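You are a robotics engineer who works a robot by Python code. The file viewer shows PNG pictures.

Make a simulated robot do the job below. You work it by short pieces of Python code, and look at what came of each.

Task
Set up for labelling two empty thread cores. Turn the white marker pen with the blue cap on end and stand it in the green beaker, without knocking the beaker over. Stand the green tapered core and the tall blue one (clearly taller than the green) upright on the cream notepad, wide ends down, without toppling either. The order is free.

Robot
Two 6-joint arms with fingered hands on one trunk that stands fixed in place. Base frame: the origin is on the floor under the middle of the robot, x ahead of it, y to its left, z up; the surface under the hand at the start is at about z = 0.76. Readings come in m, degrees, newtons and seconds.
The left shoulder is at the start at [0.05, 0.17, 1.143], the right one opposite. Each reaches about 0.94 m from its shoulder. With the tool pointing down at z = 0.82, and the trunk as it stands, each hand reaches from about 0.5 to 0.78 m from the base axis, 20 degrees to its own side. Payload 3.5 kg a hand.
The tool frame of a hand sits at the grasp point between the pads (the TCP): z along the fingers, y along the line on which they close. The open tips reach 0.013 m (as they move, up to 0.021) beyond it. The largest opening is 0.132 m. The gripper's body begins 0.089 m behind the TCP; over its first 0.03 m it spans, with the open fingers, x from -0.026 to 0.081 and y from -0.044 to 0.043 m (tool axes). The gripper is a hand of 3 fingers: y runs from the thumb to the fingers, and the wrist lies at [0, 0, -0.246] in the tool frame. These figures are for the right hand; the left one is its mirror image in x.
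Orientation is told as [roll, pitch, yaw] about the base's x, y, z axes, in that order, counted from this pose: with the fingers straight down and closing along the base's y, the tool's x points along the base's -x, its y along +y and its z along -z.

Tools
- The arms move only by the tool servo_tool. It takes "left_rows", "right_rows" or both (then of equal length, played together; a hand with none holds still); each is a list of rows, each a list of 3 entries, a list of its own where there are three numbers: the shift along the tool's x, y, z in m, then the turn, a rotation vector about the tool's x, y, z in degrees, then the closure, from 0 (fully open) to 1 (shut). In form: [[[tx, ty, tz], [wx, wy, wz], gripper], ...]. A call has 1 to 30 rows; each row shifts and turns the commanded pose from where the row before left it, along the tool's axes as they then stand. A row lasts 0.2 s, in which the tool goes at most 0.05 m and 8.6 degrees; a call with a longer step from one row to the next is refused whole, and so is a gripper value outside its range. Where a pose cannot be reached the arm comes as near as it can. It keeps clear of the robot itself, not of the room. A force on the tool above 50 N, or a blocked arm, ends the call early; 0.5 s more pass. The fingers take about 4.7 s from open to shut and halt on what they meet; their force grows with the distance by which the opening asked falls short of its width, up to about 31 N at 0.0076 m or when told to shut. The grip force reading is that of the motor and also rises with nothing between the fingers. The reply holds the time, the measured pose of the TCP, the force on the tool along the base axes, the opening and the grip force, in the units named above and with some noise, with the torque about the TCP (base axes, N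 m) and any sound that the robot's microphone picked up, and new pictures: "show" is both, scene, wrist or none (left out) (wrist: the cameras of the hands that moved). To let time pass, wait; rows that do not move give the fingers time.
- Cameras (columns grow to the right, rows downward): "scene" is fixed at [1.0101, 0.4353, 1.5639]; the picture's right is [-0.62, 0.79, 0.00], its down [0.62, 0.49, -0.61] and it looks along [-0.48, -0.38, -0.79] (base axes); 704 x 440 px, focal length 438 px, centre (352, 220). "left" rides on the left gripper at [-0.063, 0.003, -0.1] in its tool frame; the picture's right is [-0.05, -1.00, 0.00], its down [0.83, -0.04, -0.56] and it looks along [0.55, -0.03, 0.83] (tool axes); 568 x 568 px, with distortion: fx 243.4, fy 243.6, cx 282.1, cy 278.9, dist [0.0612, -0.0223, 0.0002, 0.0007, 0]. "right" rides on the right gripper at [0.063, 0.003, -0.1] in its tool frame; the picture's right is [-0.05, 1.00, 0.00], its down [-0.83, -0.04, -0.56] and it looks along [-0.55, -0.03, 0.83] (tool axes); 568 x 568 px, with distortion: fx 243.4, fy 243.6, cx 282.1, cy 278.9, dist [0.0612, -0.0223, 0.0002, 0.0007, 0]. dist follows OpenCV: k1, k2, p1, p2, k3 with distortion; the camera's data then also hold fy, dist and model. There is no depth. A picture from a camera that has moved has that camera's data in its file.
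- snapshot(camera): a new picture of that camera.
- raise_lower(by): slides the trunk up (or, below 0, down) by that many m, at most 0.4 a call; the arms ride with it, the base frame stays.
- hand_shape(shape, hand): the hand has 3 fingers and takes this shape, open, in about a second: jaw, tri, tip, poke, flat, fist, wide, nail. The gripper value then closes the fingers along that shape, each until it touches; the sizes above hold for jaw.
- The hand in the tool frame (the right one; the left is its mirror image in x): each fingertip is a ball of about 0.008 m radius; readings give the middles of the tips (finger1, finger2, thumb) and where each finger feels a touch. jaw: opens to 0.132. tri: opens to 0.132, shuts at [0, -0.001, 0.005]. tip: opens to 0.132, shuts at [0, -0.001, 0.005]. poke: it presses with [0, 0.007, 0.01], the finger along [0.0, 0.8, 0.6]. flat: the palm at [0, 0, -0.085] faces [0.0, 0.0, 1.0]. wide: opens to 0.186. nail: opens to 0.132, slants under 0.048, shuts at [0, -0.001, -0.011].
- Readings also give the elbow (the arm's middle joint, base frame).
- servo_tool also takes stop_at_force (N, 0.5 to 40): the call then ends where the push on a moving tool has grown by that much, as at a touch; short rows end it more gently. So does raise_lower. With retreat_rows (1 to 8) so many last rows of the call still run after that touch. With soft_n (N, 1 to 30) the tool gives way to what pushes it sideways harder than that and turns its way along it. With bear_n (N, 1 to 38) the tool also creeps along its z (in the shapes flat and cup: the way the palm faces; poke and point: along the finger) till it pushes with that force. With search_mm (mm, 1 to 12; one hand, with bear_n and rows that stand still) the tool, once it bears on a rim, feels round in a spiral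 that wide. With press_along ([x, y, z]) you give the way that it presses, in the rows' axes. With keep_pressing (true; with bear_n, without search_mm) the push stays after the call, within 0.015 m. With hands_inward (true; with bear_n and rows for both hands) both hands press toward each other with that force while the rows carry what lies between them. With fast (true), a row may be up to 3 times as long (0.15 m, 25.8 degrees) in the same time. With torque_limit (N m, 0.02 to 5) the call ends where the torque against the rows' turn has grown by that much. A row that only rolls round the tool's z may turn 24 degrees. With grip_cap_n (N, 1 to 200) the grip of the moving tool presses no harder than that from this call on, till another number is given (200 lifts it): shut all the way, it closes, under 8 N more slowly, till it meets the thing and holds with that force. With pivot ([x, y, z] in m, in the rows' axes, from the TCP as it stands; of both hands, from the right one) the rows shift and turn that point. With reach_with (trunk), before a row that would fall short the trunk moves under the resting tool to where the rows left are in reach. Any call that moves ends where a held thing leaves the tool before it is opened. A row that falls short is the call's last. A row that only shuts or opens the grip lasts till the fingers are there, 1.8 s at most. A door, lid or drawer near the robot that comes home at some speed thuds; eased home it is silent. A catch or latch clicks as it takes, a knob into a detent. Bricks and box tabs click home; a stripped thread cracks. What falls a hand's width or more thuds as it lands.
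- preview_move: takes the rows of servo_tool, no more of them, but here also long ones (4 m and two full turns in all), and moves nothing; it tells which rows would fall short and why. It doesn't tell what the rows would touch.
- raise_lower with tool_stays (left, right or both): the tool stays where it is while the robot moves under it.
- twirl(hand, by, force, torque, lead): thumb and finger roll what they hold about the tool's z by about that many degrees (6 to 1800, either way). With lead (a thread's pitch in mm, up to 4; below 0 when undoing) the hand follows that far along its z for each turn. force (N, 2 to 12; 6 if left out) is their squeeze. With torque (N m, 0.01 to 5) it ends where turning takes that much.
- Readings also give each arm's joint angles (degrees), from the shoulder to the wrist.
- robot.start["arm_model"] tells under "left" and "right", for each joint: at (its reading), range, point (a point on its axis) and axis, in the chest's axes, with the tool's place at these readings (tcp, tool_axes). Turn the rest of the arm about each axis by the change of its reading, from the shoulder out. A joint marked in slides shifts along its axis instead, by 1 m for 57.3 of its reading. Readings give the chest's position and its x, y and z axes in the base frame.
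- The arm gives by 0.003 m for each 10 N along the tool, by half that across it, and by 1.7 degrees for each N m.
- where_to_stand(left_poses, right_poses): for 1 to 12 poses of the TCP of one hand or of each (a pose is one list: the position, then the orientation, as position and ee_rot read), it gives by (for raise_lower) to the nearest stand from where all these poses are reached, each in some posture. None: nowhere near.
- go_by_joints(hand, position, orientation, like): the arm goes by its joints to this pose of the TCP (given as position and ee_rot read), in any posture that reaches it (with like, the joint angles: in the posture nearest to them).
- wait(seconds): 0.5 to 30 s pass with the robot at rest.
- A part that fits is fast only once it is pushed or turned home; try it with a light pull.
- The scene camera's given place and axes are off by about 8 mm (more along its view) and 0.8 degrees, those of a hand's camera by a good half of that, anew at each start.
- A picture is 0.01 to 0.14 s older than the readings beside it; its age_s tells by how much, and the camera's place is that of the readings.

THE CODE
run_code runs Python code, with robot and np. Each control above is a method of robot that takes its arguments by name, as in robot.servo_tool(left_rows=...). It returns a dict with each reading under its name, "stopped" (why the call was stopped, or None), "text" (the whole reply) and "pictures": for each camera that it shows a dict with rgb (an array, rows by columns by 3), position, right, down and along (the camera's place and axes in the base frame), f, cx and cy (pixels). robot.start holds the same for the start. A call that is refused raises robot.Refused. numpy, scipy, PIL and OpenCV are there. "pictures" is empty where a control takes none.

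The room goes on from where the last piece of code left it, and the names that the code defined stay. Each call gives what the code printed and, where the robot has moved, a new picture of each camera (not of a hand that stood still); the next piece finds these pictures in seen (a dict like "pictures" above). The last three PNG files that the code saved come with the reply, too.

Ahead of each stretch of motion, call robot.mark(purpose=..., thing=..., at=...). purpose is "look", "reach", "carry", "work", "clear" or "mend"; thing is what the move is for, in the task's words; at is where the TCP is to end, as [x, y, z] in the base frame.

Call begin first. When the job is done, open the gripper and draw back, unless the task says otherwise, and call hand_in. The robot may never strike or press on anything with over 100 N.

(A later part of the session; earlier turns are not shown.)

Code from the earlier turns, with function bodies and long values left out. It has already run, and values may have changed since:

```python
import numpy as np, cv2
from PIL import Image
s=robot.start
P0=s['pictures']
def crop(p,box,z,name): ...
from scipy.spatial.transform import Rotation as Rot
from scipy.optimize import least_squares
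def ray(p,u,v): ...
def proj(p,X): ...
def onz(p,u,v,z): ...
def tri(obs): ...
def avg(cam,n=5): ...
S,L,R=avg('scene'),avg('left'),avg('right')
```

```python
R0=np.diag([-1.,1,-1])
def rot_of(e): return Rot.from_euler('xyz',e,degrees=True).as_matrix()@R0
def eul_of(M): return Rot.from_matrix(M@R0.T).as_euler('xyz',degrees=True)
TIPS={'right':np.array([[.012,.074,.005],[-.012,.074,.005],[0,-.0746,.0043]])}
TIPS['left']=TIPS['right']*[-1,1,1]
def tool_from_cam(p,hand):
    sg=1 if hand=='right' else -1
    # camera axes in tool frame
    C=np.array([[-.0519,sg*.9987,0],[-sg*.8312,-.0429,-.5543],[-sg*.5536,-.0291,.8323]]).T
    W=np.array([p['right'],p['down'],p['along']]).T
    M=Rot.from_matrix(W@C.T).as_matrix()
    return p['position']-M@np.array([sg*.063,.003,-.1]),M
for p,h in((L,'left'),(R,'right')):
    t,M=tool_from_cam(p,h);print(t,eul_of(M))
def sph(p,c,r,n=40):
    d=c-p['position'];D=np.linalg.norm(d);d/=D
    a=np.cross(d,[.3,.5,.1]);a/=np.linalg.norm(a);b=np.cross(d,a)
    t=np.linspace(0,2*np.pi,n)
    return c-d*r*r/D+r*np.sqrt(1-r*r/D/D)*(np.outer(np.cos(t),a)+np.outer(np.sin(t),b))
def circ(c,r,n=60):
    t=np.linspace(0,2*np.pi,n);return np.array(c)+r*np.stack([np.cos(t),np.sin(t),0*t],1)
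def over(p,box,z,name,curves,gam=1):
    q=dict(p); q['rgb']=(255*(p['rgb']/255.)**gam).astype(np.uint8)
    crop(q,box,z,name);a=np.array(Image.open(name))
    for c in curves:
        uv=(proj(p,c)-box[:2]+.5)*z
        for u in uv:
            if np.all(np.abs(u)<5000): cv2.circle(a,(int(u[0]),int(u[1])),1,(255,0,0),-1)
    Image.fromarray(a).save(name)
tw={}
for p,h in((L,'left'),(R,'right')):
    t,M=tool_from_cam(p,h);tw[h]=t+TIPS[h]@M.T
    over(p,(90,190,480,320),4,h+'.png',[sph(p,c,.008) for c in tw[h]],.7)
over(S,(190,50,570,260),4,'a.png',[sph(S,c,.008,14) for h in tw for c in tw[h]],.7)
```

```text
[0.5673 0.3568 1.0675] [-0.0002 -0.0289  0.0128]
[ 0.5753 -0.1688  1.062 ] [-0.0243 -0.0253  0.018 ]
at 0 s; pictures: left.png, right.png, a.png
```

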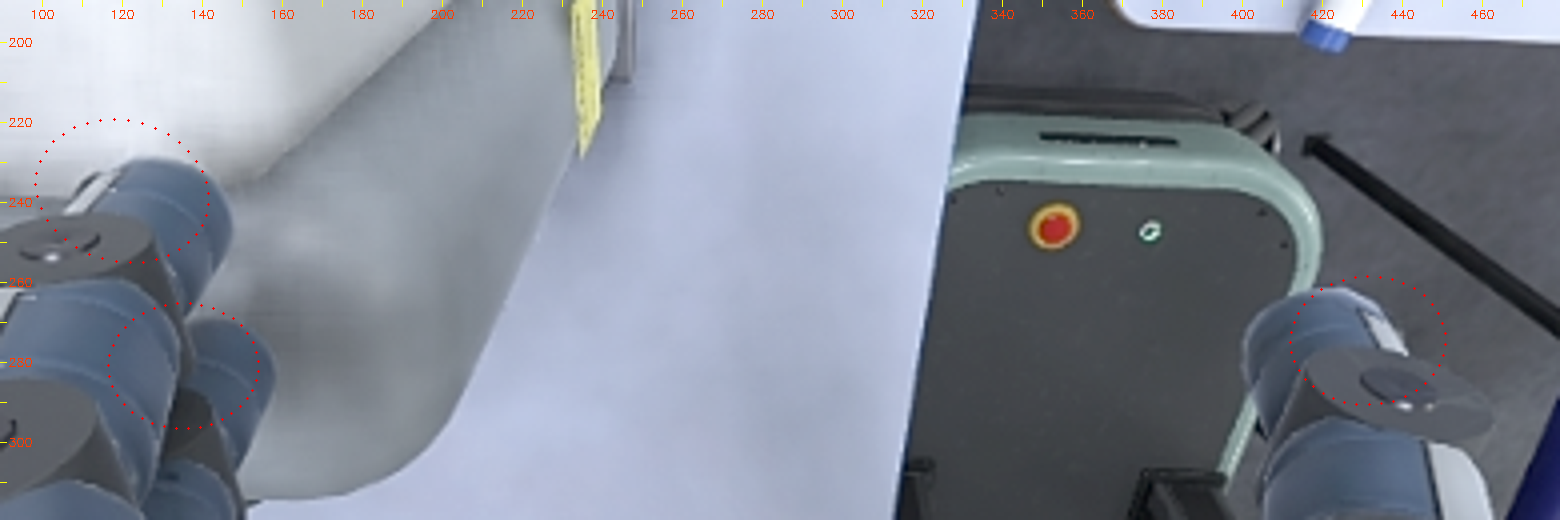

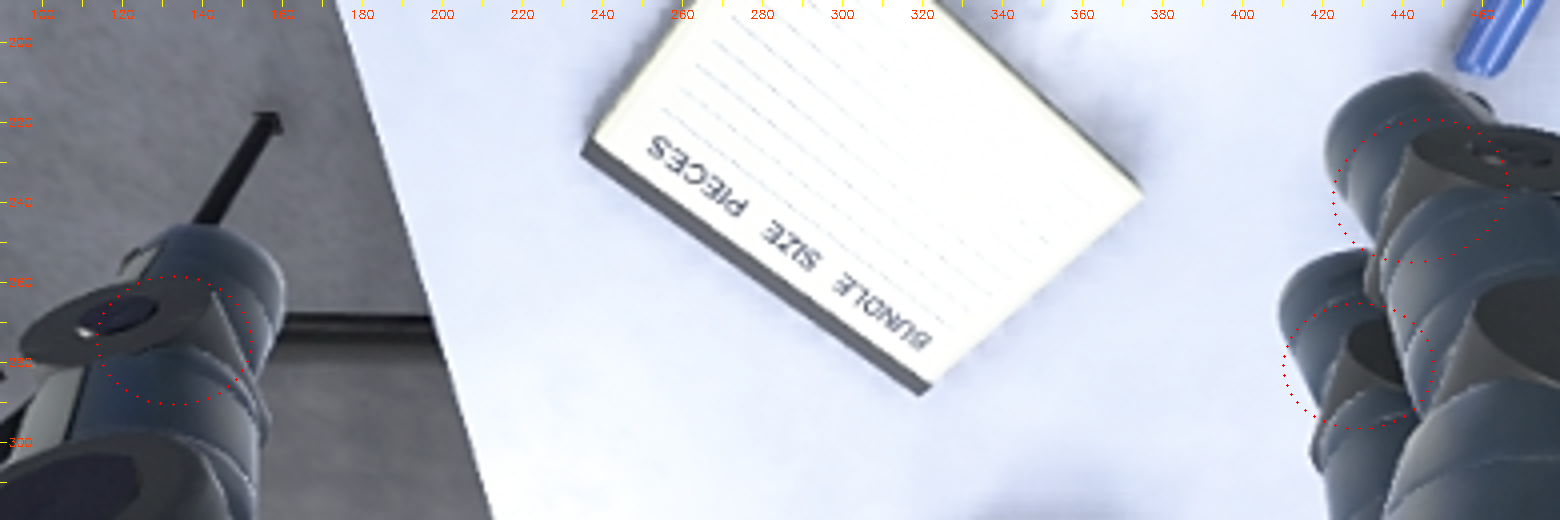

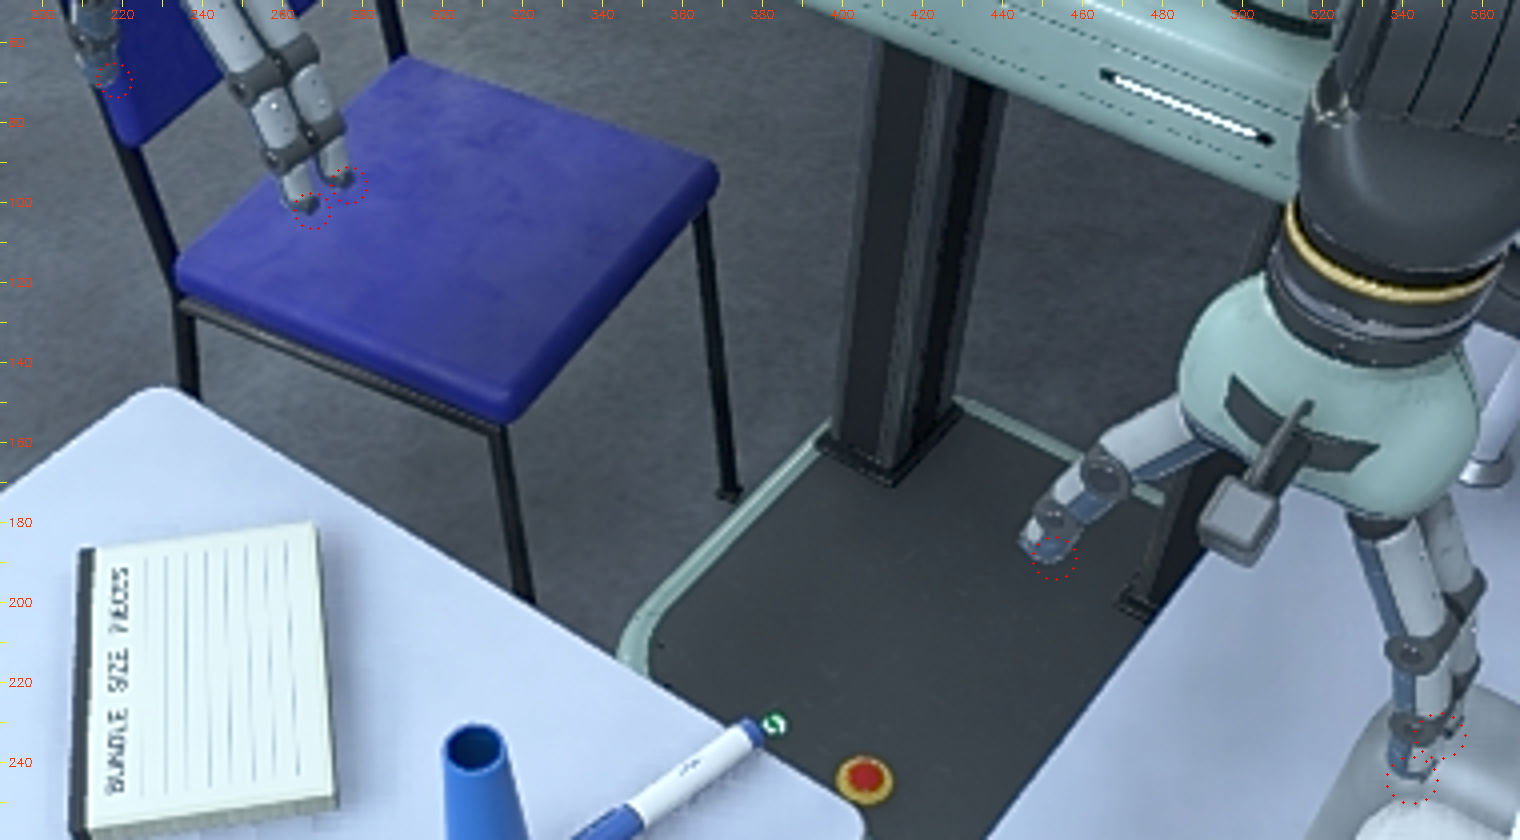

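```python
def corr(p,d):
    q=dict(p);W=np.array([p['right'],p['down'],p['along']]).T
    q['position']=p['position']+W@d[:3];W=W@Rot.from_rotvec(d[3:]).as_matrix()
    q['right'],q['down'],q['along']=W.T;return q
def subedge(p,score,thr,seed,keep=None,step=3):
    z=4;sc=cv2.resize(score.astype(np.float32),None,fx=z,fy=z,interpolation=cv2.INTER_CUBIC)
    m=(sc>thr).astype(np.uint8);n,lab=cv2.connectedComponents(m)
    m=(lab==lab[int(seed[1]*z),int(seed[0]*z)]).astype(np.uint8)
    c=max(cv2.findContours(m,cv2.RETR_EXTERNAL,cv2.CHAIN_APPROX_NONE)[0],key=len)[:,0]
    c=(c[::step*z]+.5)/z-.5
    H,W=score.shape;c=c[(c[:,0]>1)&(c[:,1]>1)&(c[:,0]<W-2)&(c[:,1]<H-2)]
    return c if keep is None else c[keep(c)]
def cone_res(p,uv,c):
    # c: x,y,z0,h,r0,r1 ; signed pixel distance from the silhouette
    if 'dist' in p:
        K=np.array([[p['f'],0,p['cx']],[0,p['fy'],p['cy']],[0,0,1]])
        uv=cv2.undistortPoints(np.array(uv,float)[:,None],K,np.array(p['dist']),P=K)[:,0]
    q={k:v for k,v in p.items() if k!='dist'}
    pts=proj(q,np.vstack([circ([c[0],c[1],c[2]],c[4],90),circ([c[0],c[1],c[2]+c[3]],c[5],90)]))
    a=np.linspace(0,2*np.pi,720,endpoint=False);N=np.stack([np.cos(a),np.sin(a)])
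    return (np.array(uv)@N-(pts@N).max(0)).max(1)
def px(box,z,pts): return np.array(pts,float)/z+box-.5
sil=[('blue',S,px((290,215),6,[(63,135),(75,107),(110,94),(145,105),(160,135),(180,215),(205,315),(228,405),(232,435),(220,465),(190,488),(150,496),(110,485),(85,460),(76,425),(72,320),(67,220)])),
('blue',L,px((220,0),4,[(1380,14),(1250,42),(1120,73),(1075,92),(1040,128),(1015,175),(1004,230),(1015,275),(1050,300),(1100,292),(1250,250),(1380,214)])),
('blue',R,px((200,80),4,[(1370,835),(1375,852),(1362,872),(1335,892)])),
('green',S,px((225,350),12,[(228,320),(245,255),(290,210),(350,190),(410,205),(450,255),(520,355),(590,460),(630,530),(637,590),(610,660),(550,715),(485,730),(425,710),(385,655),(320,530),(255,400)])),
('beaker',S,px((290,215),6,[(667,605),(690,530),(750,478),(820,463),(900,480),(970,540),(1005,625),(990,700),(950,760),(905,825),(860,878),(785,905),(715,882),(675,830),(665,780),(666,700)])),
('beaker',L,px((220,0),4,[(108,10),(104,90),(120,210),(165,315),(240,388),(315,408),(400,385),(480,315),(540,205),(565,90),(565,15)])),
('rim',S,px((290,215),6,[(680,670),(720,725),(780,767),(855,782),(920,765),(975,720)])),
('floor',L,px((220,0),4,[(310,83),(250,108),(212,170),(202,240),(220,315),(260,358),(300,368),(360,340),(400,280),(411,210),(395,140),(360,100)]))]
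pts=dict(capjoin=[(S,348,253.3),(L,455.5,138.5),(R,476.5,175.8)],tailjoin=[(S,376,233.3),(L,421.5,195.5),(R,513,110.5)],
 logo=[(S,361.8,240.7),(L,440.5,171.3),(R,498.3,144.3)],
 pb=[(S,272.7,247.9),(R,375.3,238.3)],pc=[(S,206.6,256.8),(R,320.5,288.5)],pd=[(S,209.2,186.6),(R,234.5,227.8)],pa=[(S,267.8,179.8),(R,287.5,158.5)],
 estop=[(S,405.7,243.8),(L,353,246.3)],btn=[(S,383,230.5),(L,377,247.3)],leg=[(S,371.7,173.3),(L,418,225.5)],
 bx1=[(S,161,296),(R,331,345.3)],bx2=[(S,188.5,331),(R,377,347.8)],bx3=[(S,73.7,357),(R,318.5,391.5)],bx4=[(S,98.5,398.5),(R,358,393.3)])
tipobs=[(S,'right',2,215.5,66.5),(S,'right',1,265,99),(S,'right',0,273.5,92.5),(S,'left',2,450.5,185),(S,'left',0,542.5,239),
 (L,'left',0,127,245),(L,'left',1,140,284),(L,'left',2,420,277),(R,'right',0,442,225),(R,'right',1,428,267),(R,'right',2,141,261)]
T0={'left':tool_from_cam(L,'left'),'right':tool_from_cam(R,'right')}
tipobs=[(p,h,i,u,v,T0[h]) for p,h,i,u,v in tipobs]
zprior=[0.76,0.005]
def BA():
    names=list(pts)
    x0=np.r_[np.zeros(20),.76,.76,.015, .71,.10,.14,.028,.015, .93,.18,.09,.02,.015, .687,.345,.11,.035,.047,.032,np.concatenate([tri(pts[n])[0] for n in names])]
    def un(x):
        D=dict(scene=x[:6],left=x[6:12],right=x[12:18]);zt,zl,th=x[20:23]
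        b=x[33:39]
        C=dict(blue=np.r_[x[23:25],zt,x[25:28]],green=np.r_[x[28:30],zt,x[30:33]],beaker=np.r_[b[:2],zl,b[2:5]],rim=np.r_[b[:2],zl+b[2],0,b[4],b[4]],floor=np.r_[b[:2],zl+.005,0,b[5],b[5]])
        return D,C,dict(zip(names,x[39:].reshape(-1,3)))
    def f(x):
        D,C,X=un(x);r=[D['scene']/[.005,.005,.008,.009,.009,.009],D['left']/[.003,.003,.004,.005,.005,.005],D['right']/[.003,.003,.004,.005,.005,.005],x[18:20]/.002,[(x[20]-zprior[0])/zprior[1],(x[21]-x[20])/.004,(x[36]-x[38]-.003)/.002]]
        cp=lambda p:corr(p,D[p['name']])
        for n in names:
            for p,u,v in pts[n]: r.append((proj(cp(p),X[n])[0]-[u,v])/.7)
        for n in ('pa','pb','pc','pd'): r.append([(X[n][2]-x[20]-x[22])/.001])
        for n in ('capjoin','tailjoin'): r.append([(X[n][2]-x[20]-.011)/.003])
        for n in ('bx2','bx3','bx4'): r.append([(X[n][2]-X['bx1'][2])/.001])
        for p,h,i,u,v,(t,M) in tipobs:
            c=TIPS[h][i]+[0,-np.sign(TIPS[h][i][1])*x[18],x[19]]
            r.append((proj(cp(p),t+M@c)[0]-[u,v])/(1 if p['name']=='scene' else 2.5))
        for n,p,uv in sil: r.append(cone_res(cp(p),uv,C[n])/(.6*max(1,np.sqrt(len(uv)/15))))
        return np.concatenate(r)
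    o=least_squares(f,x0,x_scale=.01,loss='soft_l1',diff_step=None,max_nfev=40)
    D,C,X=un(o.x);sd=np.sqrt(np.diag(np.linalg.inv(o.jac.T@o.jac)))
    print('rms',np.sqrt(np.mean(o.fun**2)),'max',abs(o.fun).max(),o.x[18:23],sd[20:39])
    for d in (D,C,X):
        for k,v in d.items(): print(k,v)
    return D,C,X
D,C,X=BA()
```

```text
rms 4.484559922165969 max 63.941869315839156 [0.0001 0.0005 0.7588 0.7569 0.0183] [0.0026 0.0035 0.002  0.0011 0.0011 0.0018 0.0003 0.0004 0.0015 0.0015
 0.0037 0.0005 0.0008 0.001  0.0008 0.0026 0.0007 0.0003 0.0003]
scene [ 0.0013  0.0008  0.0036 -0.0074  0.002   0.0093]
left [ 0.0018 -0.0017 -0.0057 -0.0009 -0.0019 -0.0008]
right [-0.0005  0.0061 -0.0025 -0.0052 -0.0071  0.0045]
blue [0.7116 0.1058 0.7588 0.1769 0.0267 0.0135]
green [0.9333 0.1842 0.7588 0.1313 0.0192 0.0142]
beaker [0.6903 0.3451 0.7569 0.1321 0.0352 0.0463]
rim [0.6903 0.3451 0.889  0.     0.0463 0.0463]
floor [0.6903 0.3451 0.7619 0.     0.0321 0.0321]
capjoin [0.6151 0.1157 0.7699]
tailjoin [0.5368 0.1322 0.7691]
logo [0.5743 0.1232 0.7779]
pb [ 0.7043 -0.0183  0.7767]
pc [ 0.8061 -0.1103  0.7773]
pd [ 0.6707 -0.2582  0.777 ]
pa [ 0.5709 -0.1636  0.7771]
estop [0.2145 0.0534 0.2801]
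btn [ 0.2064 -0.0496  0.2637]
leg [0.4771 0.0999 0.7391]
bx1 [ 0.9274 -0.0879  0.815 ]
bx2 [0.9407 0.0086 0.8148]
bx3 [ 1.0932 -0.1113  0.8151]
bx4 [ 1.1063 -0.0152  0.8152]
at 0 s; pictures: none, as the robot has not moved
```

```python
del pts['leg']
D,C,X=BA()
def ori(az,tilt,roll=0):
    # tool z tilted from straight down toward azimuth az; roll about tool z
    return Rot.from_euler('z',az,degrees=True).as_matrix()@Rot.from_euler('y',-tilt,degrees=True).as_matrix()@R0@Rot.from_euler('z',roll,degrees=True).as_matrix()
def wr(hand,p,M,zs=1.1435):
    w=np.array(p)-.2464*M[:,2];d=w-[.051,.17 if hand=='left' else -.17,zs];n=np.linalg.norm(d)
    return dict(w=w.round(3),reach=round(n,3),az=round(np.degrees(np.arctan2(d[1],d[0])),1),el=round(np.degrees(np.arcsin(d[2]/n)),1),bend=round(np.degrees(np.arccos(d@M[:,2]/n)),1))
for t in (45,50,55,60,70,80,90):
    p=[.933,.184,.87];M=ori(1,t)
    print(t,wr('left',p,M),robot.where_to_stand(left_poses=[p+list(eul_of(M))])['text'])
for t in (0,5,10,15):
    p=[.712,.106,.91];M=ori(22,t)
    print(t,wr('right',p,M),robot.where_to_stand(right_poses=[p+list(eul_of(M))])['text'])
cS,cL,cR=corr(S,D['scene']),corr(L,D['left']),corr(R,D['right'])
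print('stand',tri([(cS,561,167),(cL,268,367)]),'plate',tri([(cS,588,115),(cL,261,441)]),'led',tri([(cS,507,84),(cL,357,446.5)]))
print('sew',tri([(cS,536,250),(cL,157,233)]),tri([(cS,473,362),(cL,222,78)]),tri([(cS,541,277),(cL,62,156)]),tri([(cS,512,297),(cL,105,15)]),onz(cL,247,210,.76),onz(cL,300,394,.76))
```

```text
rms 0.47650090252572486 max 1.9610975572869045 [0.0002 0.0008 0.7574 0.7571 0.0188] [0.0028 0.0035 0.002  0.0009 0.0011 0.0018 0.0003 0.0003 0.0014 0.0015
 0.0036 0.0005 0.0007 0.001  0.0009 0.0025 0.0007 0.0003 0.0003]
scene [ 0.0018  0.0004  0.0038 -0.0081  0.0012  0.009 ]
left [ 0.0019 -0.0017 -0.0051  0.0006 -0.0028 -0.0001]
right [-0.0004  0.0059 -0.0022 -0.0055 -0.0082  0.0034]
blue [0.7116 0.1056 0.7574 0.1775 0.0265 0.0136]
green [0.9334 0.1839 0.7574 0.1319 0.0192 0.0141]
beaker [0.6904 0.3452 0.7571 0.1319 0.0352 0.0462]
rim [0.6904 0.3452 0.889  0.     0.0462 0.0462]
floor [0.6904 0.3452 0.7621 0.     0.0321 0.0321]
capjoin [0.6152 0.1155 0.7687]
tailjoin [0.5367 0.1321 0.7678]
logo [0.5742 0.123  0.7768]
pb [ 0.7044 -0.0186  0.7759]
pc [ 0.8064 -0.1107  0.7765]
pd [ 0.671  -0.2588  0.7762]
pa [ 0.571  -0.1641  0.7763]
estop [0.2092 0.0501 0.2683]
btn [ 0.205  -0.051   0.2588]
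bx1 [ 0.9277 -0.0882  0.8144]
bx2 [0.9409 0.0084 0.8141]
bx3 [ 1.0937 -0.1115  0.8145]
bx4 [ 1.1067 -0.0154  0.8145]
45 {'w': array([0.759, 0.181, 1.044]), 'reach': np.float64(0.715), 'az': np.float64(0.9), 'el': np.float64(-8.0), 'bend': np.float64(37.0)} by: None
50 {'w': array([0.744, 0.181, 1.028]), 'reach': np.float64(0.703), 'az': np.float64(0.9), 'el': np.float64(-9.4), 'bend': np.float64(30.6)} by: None
55 {'w': array([0.731, 0.18 , 1.011]), 'reach': np.float64(0.693), 'az': np.float64(0.9), 'el': np.float64(-11.0), 'bend': np.float64(24.0)} by: None
60 {'w': array([0.72 , 0.18 , 0.993]), 'reach': np.float64(0.685), 'az': np.float64(0.9), 'el': np.float64(-12.7), 'bend': np.float64(17.3)} by: None
70 {'w': array([0.701, 0.18 , 0.954]), 'reach': np.float64(0.678), 'az': np.float64(0.9), 'el': np.float64(-16.2), 'bend': np.float64(3.8)} by: -0.2
80 {'w': array([0.69 , 0.18 , 0.913]), 'reach': np.float64(0.68), 'az': np.float64(0.9), 'el': np.float64(-19.8), 'bend': np.float64(9.8)} by: -0.2
solution.py:74: UserWarning: Gimbal lock detected. Setting third angle to zero since it is not possible to uniquely determine all angles.
90 {'w': array([0.687, 0.18 , 0.87 ]), 'reach': np.float64(0.692), 'az': np.float64(0.9), 'el': np.float64(-23.3), 'bend': np.float64(23.3)} by: -0.2
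0 {'w': array([0.712, 0.106, 1.156]), 'reach': np.float64(0.716), 'az': np.float64(22.7), 'el': np.float64(1.0), 'bend': np.float64(91.0)} by: None
5 {'w': array([0.692, 0.098, 1.155]), 'reach': np.float64(0.695), 'az': np.float64(22.7), 'el': np.float64(1.0), 'bend': np.float64(86.0)} by: None
10 {'w': array([0.672, 0.09 , 1.153]), 'reach': np.float64(0.674), 'az': np.float64(22.7), 'el': np.float64(0.8), 'bend': np.float64(80.8)} by: None
15 {'w': array([0.653, 0.082, 1.148]), 'reach': np.float64(0.653), 'az': np.float64(22.7), 'el': np.float64(0.4), 'bend': np.float64(75.4)} by: 0.0
stand (array([0.0414, 0.3715, 0.7278]), [0.0032, 0.0032]) plate (array([0.1115, 0.3746, 0.9449]), [0.0021, 0.0021]) led (array([0.1451, 0.1993, 0.9637]), [0.0005, 0.0005])
sew (array([0.5707, 0.432 , 1.0274]), [0.0013, 0.0013]) (array([0.6647, 0.4367, 0.7787]), [0.0024, 0.0024]) (array([0.615 , 0.457 , 1.0402]), [0.0042, 0.0042]) (array([0.6625, 0.4351, 1.0246]), [0.0023, 0.0023]) [0.499  0.4119 0.76  ] [-0.035   0.2732  0.76  ]
at 0 s; pictures: scene
```

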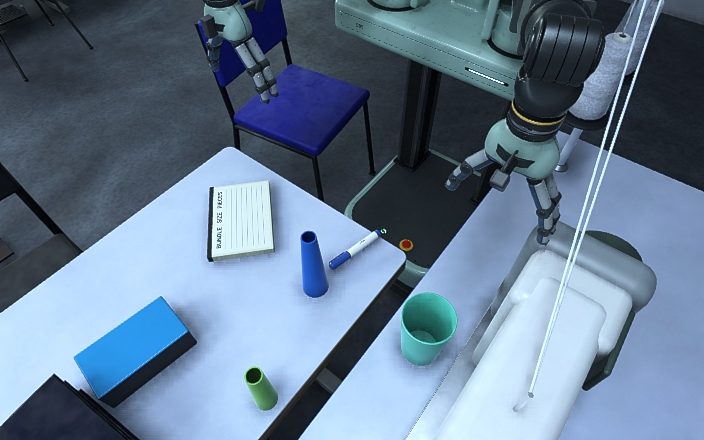

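```python
import warnings;warnings.filterwarnings('ignore')
from scipy.interpolate import PchipInterpolator,CubicSpline
from scipy.spatial.transform import Slerp,RotationSpline
cmd={h:(T0[h][0].copy(),T0[h][1].copy()) for h in T0}; grip={'left':0.,'right':0.}
def row(a,b,g): return [list(map(float,a[1].T@(np.array(b[0])-a[0]))),list(map(float,Rot.from_matrix(a[1].T@b[1]).as_rotvec(degrees=True))),float(g)]
def prev(hand,poses,start=None):
    a=start or cmd[hand];rows=[]
    for b in poses:
        b=(np.array(b[0],float),b[1]);rows.append(row(a,b,0));a=b
    return robot.preview_move(**{hand+'_rows':rows})['text']
for t in (8,12,15):
    print(t,prev('right',[([.70,.10,.97],ori(22,t)),([.7116,.1056,.905],ori(22,t))]))
for t in (50,55,60,65):
    print(t,prev('left',[([.75,.2,1.0],ori(1,t-10)),([.88,.184,.92],ori(1,t)),([.93,.184,.865],ori(1,t))]))
```

```text
8 every row is in reach
right fingertips at the last pose, as now bent (base frame): [[0.673, 0.17, 0.899], [0.695, 0.179, 0.902], [0.74, 0.036, 0.902]]
12 every row is in reach
right fingertips at the last pose, as now bent (base frame): [[0.674, 0.17, 0.898], [0.695, 0.179, 0.903], [0.74, 0.036, 0.902]]
15 every row is in reach
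right fingertips at the last pose, as now bent (base frame): [[0.674, 0.17, 0.898], [0.695, 0.179, 0.904], [0.74, 0.036, 0.902]]
50 left hand would fall short: row 3 (row 3: joint 3 at its end (1 is at the shoulder); short by 0.005 m and 0.0 degrees; the last pose is in reach with the trunk moved by -0.05 m; with reach_with the robot looks for a place from which the rows are in reach)
left fingertips at the last pose, as now bent (base frame): [[0.939, 0.259, 0.87], [0.924, 0.258, 0.852], [0.933, 0.11, 0.862]]
55 every row is in reach
left fingertips at the last pose, as now bent (base frame): [[0.939, 0.259, 0.871], [0.925, 0.258, 0.852], [0.934, 0.11, 0.862]]
60 every row is in reach
left fingertips at the last pose, as now bent (base frame): [[0.938, 0.259, 0.872], [0.926, 0.258, 0.851], [0.934, 0.11, 0.862]]
65 every row is in reach
left fingertips at the last pose, as now bent (base frame): [[0.937, 0.259, 0.873], [0.927, 0.258, 0.851], [0.934, 0.11, 0.863]]
at 0 s; pictures: scene
```

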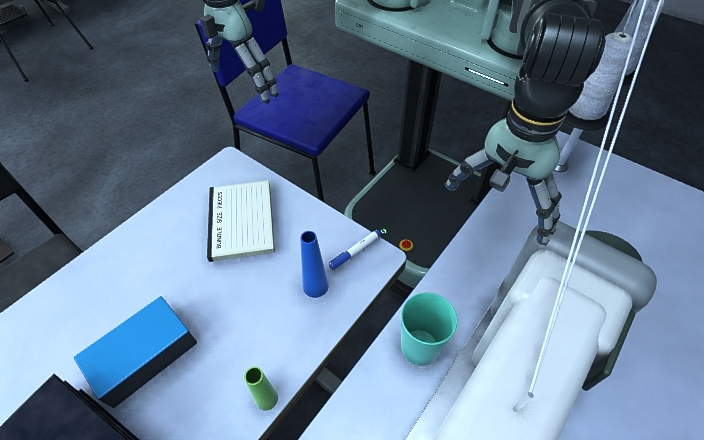

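```python
def plan(hand,way,g=None,v=.035,w=6.5,nmin=2,start=None,ease=True):
    a=start or cmd[hand];way=[a]+[(np.array(p,float),M) for p,M in way]
    t=[0]
    for u,b in zip(way,way[1:]):
        t.append(t[-1]+max(np.linalg.norm(b[0]-u[0])/v,np.degrees(Rot.from_matrix(u[1].T@b[1]).magnitude())/w,1e-3))
    t=np.array(t);fp=PchipInterpolator(t,[p for p,_ in way])
    Q=Rot.from_matrix([M for _,M in way]).as_quat()
    for i in range(1,len(Q)):
        if Q[i]@Q[i-1]<0: Q[i]*=-1
    fq=PchipInterpolator(t,Q)
    n=max(nmin,int(np.ceil(t[-1]))+(2 if ease else 0))
    while True:
        k=np.arange(n);sp=np.minimum(1,np.minimum(k+1,n-k)/3) if ease else np.ones(n)
        tt=np.cumsum(sp)/sp.sum()*t[-1]
        ps=[(fp(x),Rot.from_quat(fq(x)).as_matrix()) for x in tt]
        gg=grip[hand] if g is None else g
        rows=[row(u,b,gg) for u,b in zip([a]+ps,ps)]
        if max(np.linalg.norm(r[0]) for r in rows)<.049 and max(np.linalg.norm(r[1]) for r in rows)<8.4: return rows,ps
        n+=1
def rep(r,hand):
    print('\n'.join(l for l in r['text'].split('\n') if not l.startswith(('left_' if hand=='right' else 'right_','chest axes','trunk travel'))))
def go(hand,way,g=None,v=.035,w=6.5,nmin=2,ease=True,**kw):
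    rows,ps=plan(hand,way,g,v,w,nmin,ease=ease)
    assert len(rows)<=30,len(rows)
    r=robot.servo_tool(**{hand+'_rows':rows},**kw)
    grip[hand]=rows[-1][2]
    cmd[hand]=ps[-1] if not r['stopped'] else (np.array(r[hand+'_position']),rot_of(r[hand+'_ee_rot']))
    print(len(rows),'rows; aim',ps[-1][0],eul_of(ps[-1][1]),'stopped',r['stopped']);rep(r,hand)
    return r
def fingers(hand,g,n=1,**kw):
    r=robot.servo_tool(**{hand+'_rows':[[[0,0,0],[0,0,0],g]]*n},**kw);grip[hand]=g;rep(r,hand);return r
Mb=ori(22,10);gb=np.array([.7116,.1056,.908]);pre=gb-.06*Mb[:,2]
robot.mark(purpose='reach',thing='tall blue core',at=gb.tolist())
r=go('right',[([.675,.06,1.015],ori(19,9)),(pre,Mb)],g=.48,v=.03,nmin=12)
```

```text
13 rows; aim [0.7019 0.1017 0.9671] [  0. -10.  22.] stopped None
time: 4.0
right_position: [0.7018, 0.1009, 0.9674]
right_ee_rot: [0.0, -9.8, 22.0]
right_ft_force: [0.0, 0.0, 0.0]
right_moment: [0.02, 0.01, -0.01]
right_grip_width: 0.0689
right_finger_force: 0.1
right_shape: jaw
right_fingertips: [[0.0117, 0.0419, 0.0037], [-0.0123, 0.0415, 0.005], [-0.0005, -0.0446, 0.0043]]
right_joint angles: [-22.6, 95.9, 0.0, 14.1, 0.0, -86.0, -89.5]
right_elbow: [0.5694, 0.0479, 1.2011]
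right joints allow a turn about the tool's z of: [260.0, -80.0]
chest position: [0.002, 0.0013, 1.1431]
at 4 s; pictures: scene, right
```

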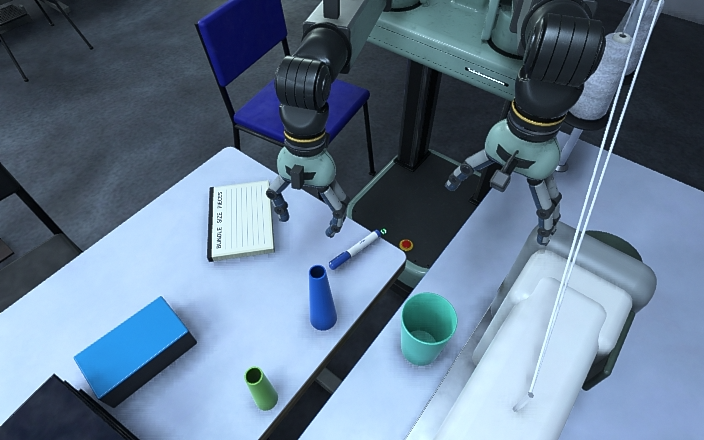

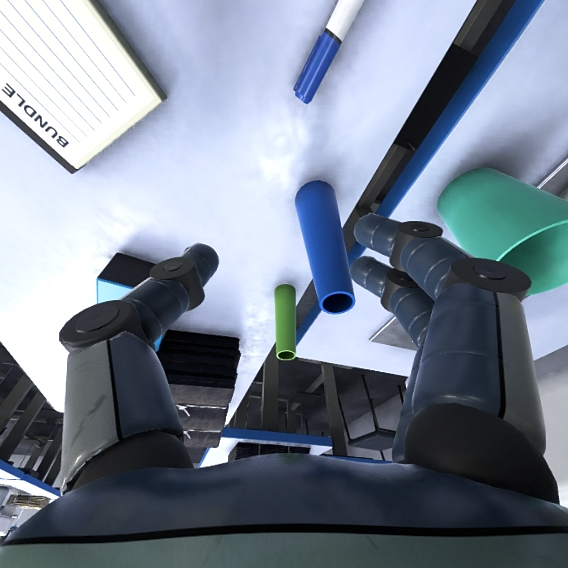

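```python
S1,R1,L1=avg('scene'),avg('right'),avg('left',2)
crop(S1,(290,250,360,340),12,'a.png')
crop(R1,(260,170,400,370),6,'b.png')
d=np.abs(S1['rgb'].astype(int)-S['rgb']).astype(np.uint8)
Image.fromarray(np.clip(d.astype(int)*3,0,255).astype(np.uint8)).resize((1408,880)).save('c.png')
```

```text
at 4 s; pictures: a.png, b.png, c.png
```

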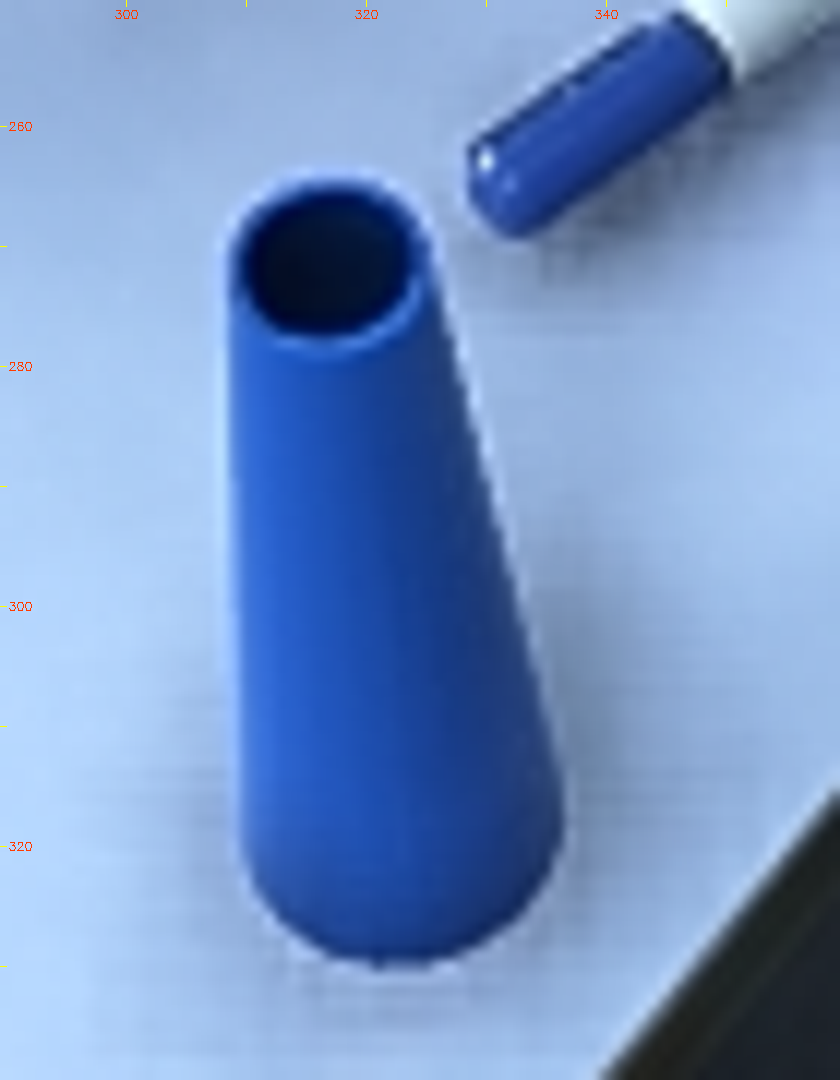

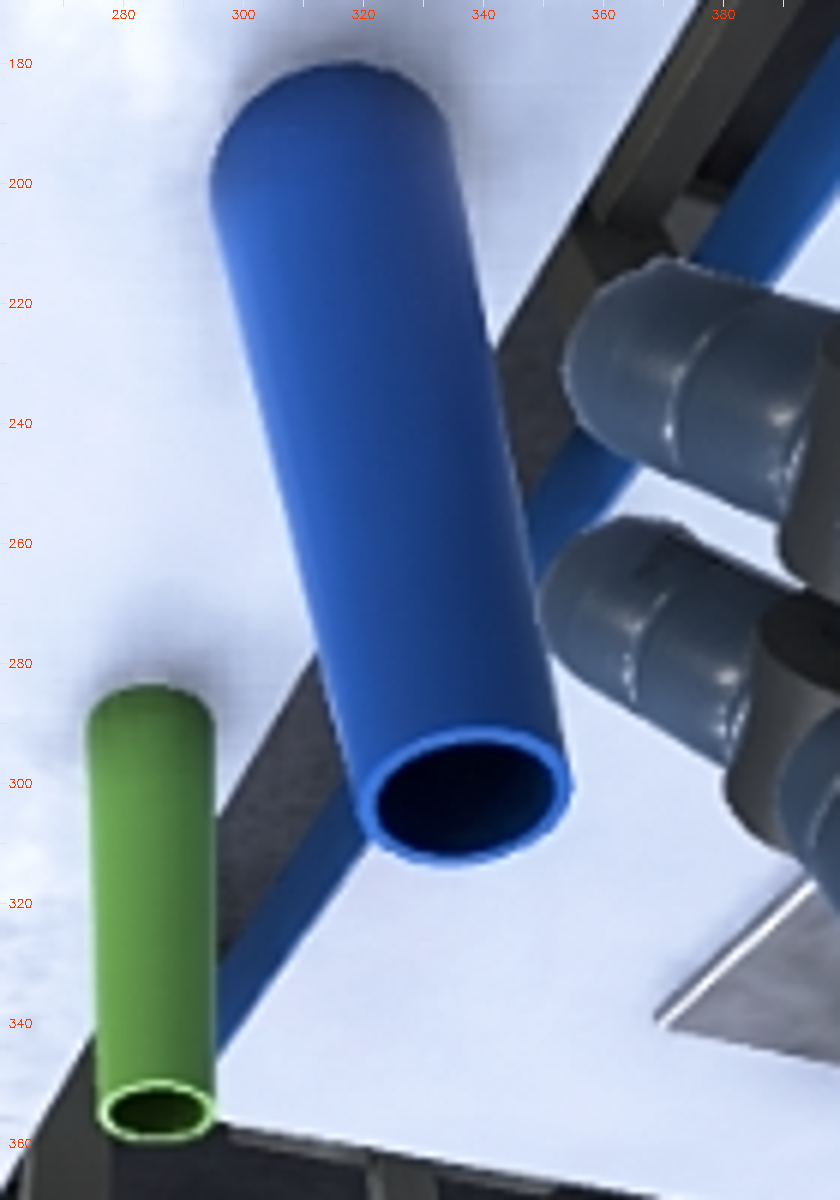

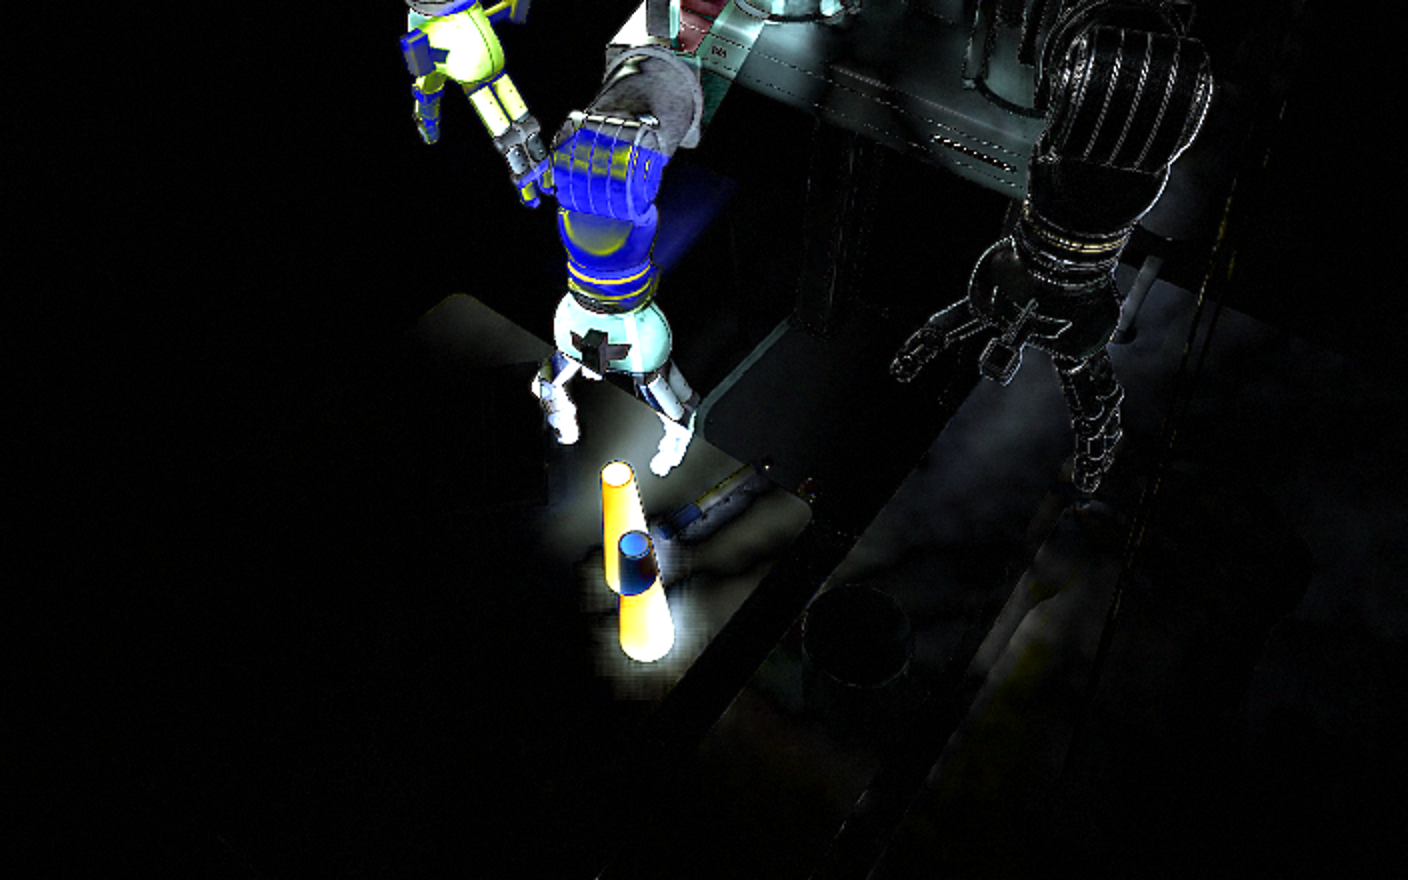

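```python
sil+=[('blue2',S1,px((290,250),12,[(222,265),(250,205),(330,173),(400,195),(436,255),(480,415),(525,600),(565,790),(562,850),(520,918),(460,957),(395,970),(320,952),(265,905),(240,840),(233,600),(226,400)])),
('blue2',R1,px((260,170),6,[(210,180),(232,122),(285,78),(345,62),(405,75),(445,120),(480,280),(525,510),(560,700),(574,790),(555,832),(505,861),(445,870),(390,858),(358,825),(325,680),(275,470),(225,255)])),
('green',R1,px((260,170),6,[(86,730),(103,698),(150,684),(195,695),(215,727),(216,900),(216,1080),(205,1132),(155,1142),(110,1134),(97,1110),(92,920)]))]
pts['pb'].append((R1,161.5,99.5));pts['pc'].append((R1,72,173.5));pts['capjoin'].append((R1,333,34))
tipobs+=[]
def BA():
    names=list(pts)
    x0=np.r_[np.zeros(20),.76,.76,.018, .71,.105,.177,.027,.014, .933,.184,.13,.02,.015, .69,.345,.13,.035,.047,.032,.745,.165,np.concatenate([tri(pts[n])[0] for n in names])]
    def un(x):
        D=dict(scene=x[:6],left=x[6:12],right=x[12:18]);zt,zl,th=x[20:23]
        b=x[33:39]
        C=dict(blue=np.r_[x[23:25],zt,x[25:28]],blue2=np.r_[x[39:41],zt,x[25:28]],green=np.r_[x[28:30],zt,x[30:33]],beaker=np.r_[b[:2],zl,b[2:5]],rim=np.r_[b[:2],zl+b[2],0,b[4],b[4]],floor=np.r_[b[:2],zl+.005,0,b[5],b[5]])
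        return D,C,dict(zip(names,x[41:].reshape(-1,3)))
    def f(x):
        D,C,X=un(x);r=[D['scene']/[.005,.005,.008,.009,.009,.009],D['left']/[.003,.003,.004,.005,.005,.005],D['right']/[.003,.003,.004,.005,.005,.005],x[18:20]/.002,[(x[20]-zprior[0])/zprior[1],(x[21]-x[20])/.004,(x[36]-x[38]-.003)/.002]]
        cp=lambda p:corr(p,D[p['name']])
        for n in names:
            for p,u,v in pts[n]: r.append((proj(cp(p),X[n])[0]-[u,v])/.8)
        for n in ('pa','pb','pc','pd'): r.append([(X[n][2]-x[20]-x[22])/.001])
        for n in ('capjoin','tailjoin'): r.append([(X[n][2]-x[20]-.011)/.003])
        for n in ('bx2','bx3','bx4'): r.append([(X[n][2]-X['bx1'][2])/.001])
        for p,h,i,u,v,(t,M) in tipobs:
            c=TIPS[h][i]+[0,-np.sign(TIPS[h][i][1])*x[18],x[19]]
            r.append((proj(cp(p),t+M@c)[0]-[u,v])/(1 if p['name']=='scene' else 2.5))
        for n,p,uv in sil: r.append(cone_res(cp(p),uv,C[n])/(.6*max(1,np.sqrt(len(uv)/15))))
        return np.concatenate(r)
    o=least_squares(f,x0,x_scale=.01,loss='soft_l1',max_nfev=30)
    D,C,X=un(o.x);sd=np.sqrt(np.diag(np.linalg.inv(o.jac.T@o.jac)))
    print('rms',np.sqrt(np.mean(o.fun**2)),'max',abs(o.fun).max(),abs(o.fun).argmax(),o.x[18:23],sd[20:41])
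    for d in (D,C,X):
        for k,v in d.items(): print(k,v)
    return D,C,X
D,C,X=BA()
gb=np.r_[C['blue2'][:2],.908]
for t in (18,20,22,25,30):
    M=ori(25.5,t);print(t,wr('right',gb,M),prev('right',[(gb-.05*M[:,2],M),(gb,M)]))
```

```text
rms 0.4774590376233396 max 1.8174063118444006 13 [-0.0001  0.0004  0.7582  0.7575  0.0186] [0.0021 0.0032 0.0016 0.0008 0.0009 0.0012 0.0002 0.0002 0.0012 0.001
 0.0012 0.0003 0.0004 0.0008 0.0008 0.0025 0.0007 0.0003 0.0003 0.0008
 0.0007]
scene [ 0.0034  0.0017  0.0031 -0.0064 -0.0006  0.0081]
left [ 0.0015 -0.0014 -0.0058 -0.0001 -0.0021 -0.0008]
right [-0.0007  0.0055 -0.0035 -0.0087 -0.0076  0.0011]
blue [0.7117 0.106  0.7582 0.1771 0.0265 0.0143]
blue2 [0.7559 0.1644 0.7582 0.1771 0.0265 0.0143]
green [0.9331 0.184  0.7582 0.1267 0.0194 0.0145]
beaker [0.6903 0.3456 0.7575 0.132  0.0351 0.0463]
rim [0.6903 0.3456 0.8895 0.     0.0463 0.0463]
floor [0.6903 0.3456 0.7625 0.     0.0321 0.0321]
capjoin [0.6144 0.1153 0.7693]
tailjoin [0.5363 0.1318 0.7682]
logo [0.574  0.1229 0.7771]
pb [ 0.7048 -0.0177  0.7764]
pc [ 0.8079 -0.1104  0.7772]
pd [ 0.6716 -0.2592  0.7769]
pa [ 0.5712 -0.1646  0.7769]
estop [0.2078 0.0484 0.2674]
btn [ 0.2022 -0.0539  0.2554]
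bx1 [ 0.9283 -0.0874  0.8158]
bx2 [0.9413 0.0093 0.8155]
bx3 [ 1.0943 -0.1102  0.8159]
bx4 [ 1.1071 -0.0139  0.816 ]
18 {'w': array([0.687, 0.132, 1.142]), 'reach': np.float64(0.704), 'az': np.float64(25.4), 'el': np.float64(-0.1), 'bend': np.float64(71.9)} right hand would fall short: row 2 (row 2: joint 3 at its end (1 is at the shoulder); short by 0.022 m and 0.0 degrees; no clear posture reaches the last pose from here; it does with the tool turned by [6.0, -14.0, 0.0] degrees about the base axes; with reach_with the robot looks for a place from which the rows are in reach)
right fingertips at the last pose, as now bent (base frame): [[0.729, 0.198, 0.9], [0.749, 0.208, 0.908], [0.776, 0.126, 0.905]]
20 {'w': array([0.68 , 0.128, 1.14 ]), 'reach': np.float64(0.696), 'az': np.float64(25.4), 'el': np.float64(-0.3), 'bend': np.float64(69.7)} every row is in reach
right fingertips at the last pose, as now bent (base frame): [[0.729, 0.199, 0.9], [0.749, 0.208, 0.908], [0.776, 0.126, 0.905]]
22 {'w': array([0.673, 0.125, 1.136]), 'reach': np.float64(0.688), 'az': np.float64(25.4), 'el': np.float64(-0.6), 'bend': np.float64(67.4)} every row is in reach
right fingertips at the last pose, as now bent (base frame): [[0.729, 0.199, 0.9], [0.749, 0.208, 0.909], [0.776, 0.126, 0.905]]
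25 {'w': array([0.662, 0.12 , 1.131]), 'reach': np.float64(0.676), 'az': np.float64(25.4), 'el': np.float64(-1.0), 'bend': np.float64(64.0)} every row is in reach
right fingertips at the last pose, as now bent (base frame): [[0.729, 0.199, 0.899], [0.749, 0.208, 0.909], [0.776, 0.126, 0.905]]
30 {'w': array([0.645, 0.111, 1.121]), 'reach': np.float64(0.657), 'az': np.float64(25.4), 'el': np.float64(-1.9), 'bend': np.float64(58.1)} every row is in reach
right fingertips at the last pose, as now bent (base frame): [[0.73, 0.199, 0.898], [0.749, 0.208, 0.91], [0.776, 0.126, 0.905]]
at 4 s; pictures: scene
```

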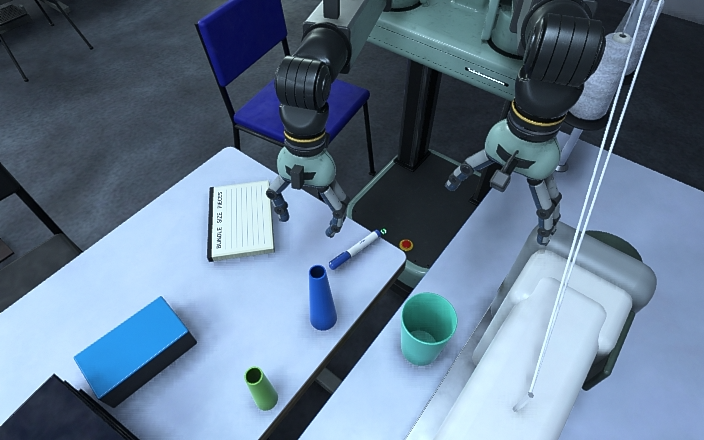

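```python
Mb=ori(25.5,24);gb=np.r_[C['blue2'][:2],.905]-Mb@[0,-.001,.0045]
robot.mark(purpose='reach',thing='tall blue core',at=gb.tolist())
r=go('right',[(gb-.05*Mb[:,2],ori(25,21)),(gb,Mb)],g=.55,v=.022)
def fit(obs,c0,free=(0,1)):
    c0=np.array(c0,float)
    def f(x):
        c=c0.copy();c[list(free)]=x
        return np.concatenate([cone_res(corr(p,D[p['name']]),uv,c) for p,uv in obs])
    o=least_squares(f,c0[list(free)],x_scale=.01,loss='soft_l1');c0[list(free)]=o.x
    return c0,np.sqrt(np.mean(o.fun**2))
def cc(c): return [circ(c[:3],c[4]),circ([c[0],c[1],c[2]+c[3]],c[5])]
def cam(n,k=3): return corr(avg(n,k),D[n])
p=cam('right');over(p,(160,60,420,380),3,'a.png',cc(C['blue2']))
```

```text
8 rows; aim [0.7538 0.1646 0.9091] [ -0.  -24.   25.5] stopped None
time: 6.2
right_position: [0.7521, 0.165, 0.9104]
right_ee_rot: [0.1, -24.0, 25.5]
right_ft_force: [-0.1, -0.3, -0.5]
right_moment: [-0.01, 0.02, 0.0]
right_grip_width: 0.0594
right_finger_force: 0.1
right_shape: jaw
right_fingertips: [[0.0121, 0.0373, 0.0054], [-0.0124, 0.0371, 0.0051], [-0.0002, -0.0387, 0.0032]]
right_joint angles: [-25.4, 89.5, 0.0, 14.8, 0.3, -65.5, -90.2]
right_elbow: [0.5726, 0.0795, 1.1393]
right joints allow a turn about the tool's z of: [260.0, -80.0]
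chest position: [0.002, 0.0013, 1.1431]
at 6 s; pictures: scene, right, a.png
```

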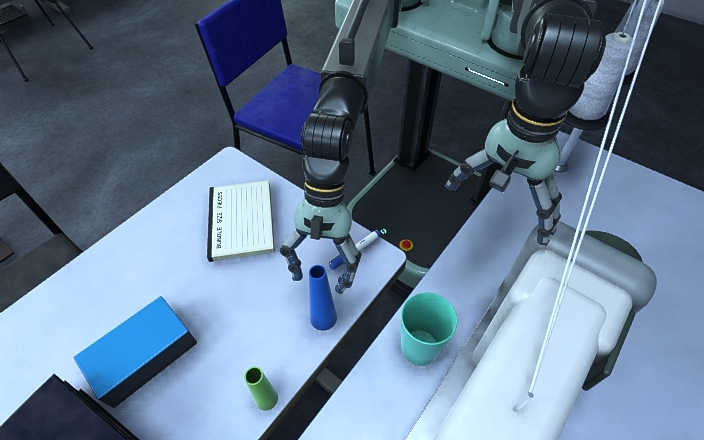

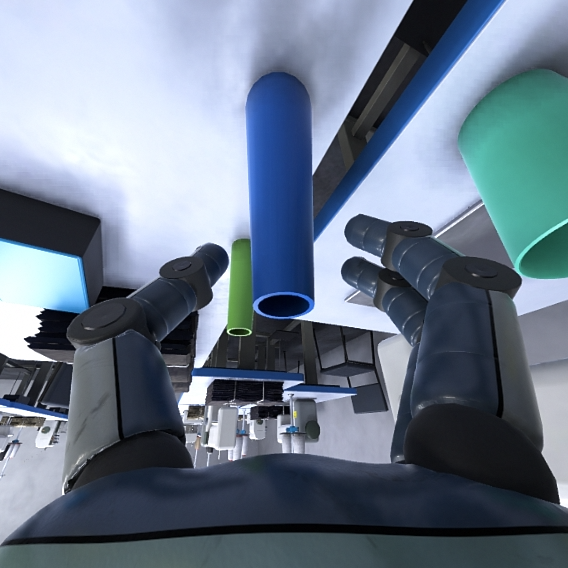

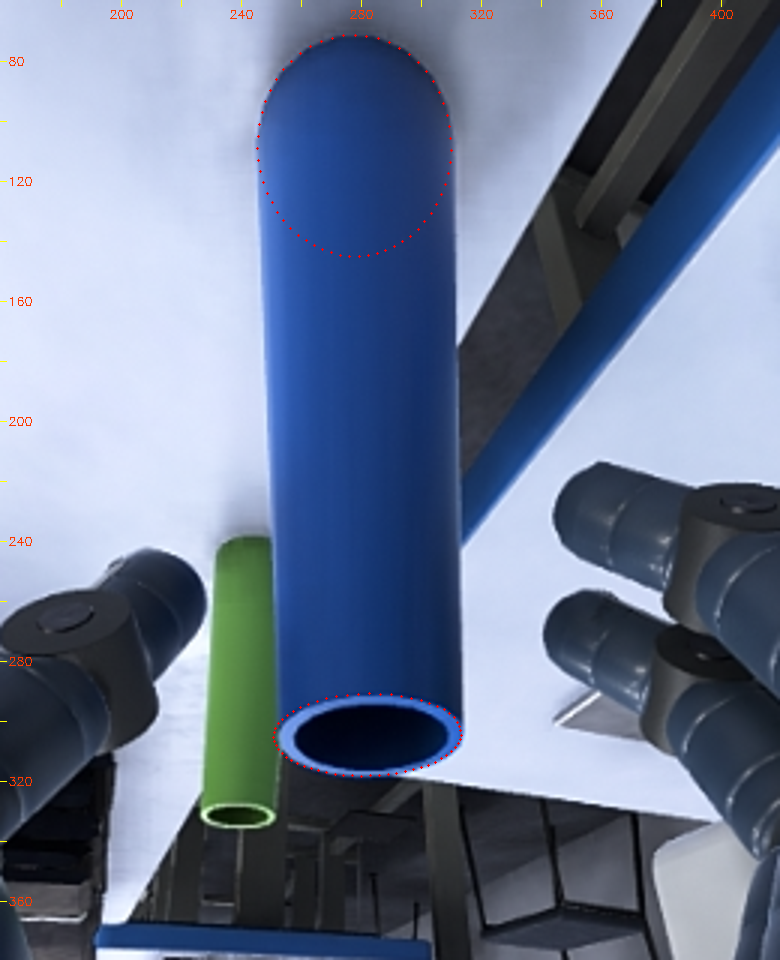

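```python
r=fingers('right',1.0,2,grip_cap_n=8)
p=cam('right');over(p,(160,60,420,380),3,'a.png',cc(C['blue2']))
print(tool_from_cam(avg('right',1),'right')[0])
```

```text
time: 8.2
right_position: [0.7536, 0.1648, 0.9123]
right_ee_rot: [0.0, -24.0, 25.5]
right_ft_force: [-0.2, -0.4, 1.0]
right_mean force: [0.04, 0.1, 0.21]
right_moment: [0.04, 0.0, 0.02]
right_grip_width: 0.0251
right_finger_force: 7.6
right_shape: jaw
right_fingertips: [[0.0113, 0.0217, 0.0045], [-0.0113, 0.0207, 0.0055], [0.0004, -0.0202, 0.0032]]
right_touch: [[0.0097, 0.0155, 0.0054], [-0.0092, 0.0146, 0.0035], [0.0008, -0.0135, 0.0047]]
right_joint angles: [-25.3, 89.5, 0.0, 14.8, 0.3, -65.5, -90.3]
right_elbow: [0.5713, 0.0775, 1.1381]
right joints allow a turn about the tool's z of: [260.0, -80.0]
chest position: [0.0019, 0.0013, 1.1431]
[0.7527 0.1639 0.9118]
at 8 s; pictures: scene, right, a.png
```

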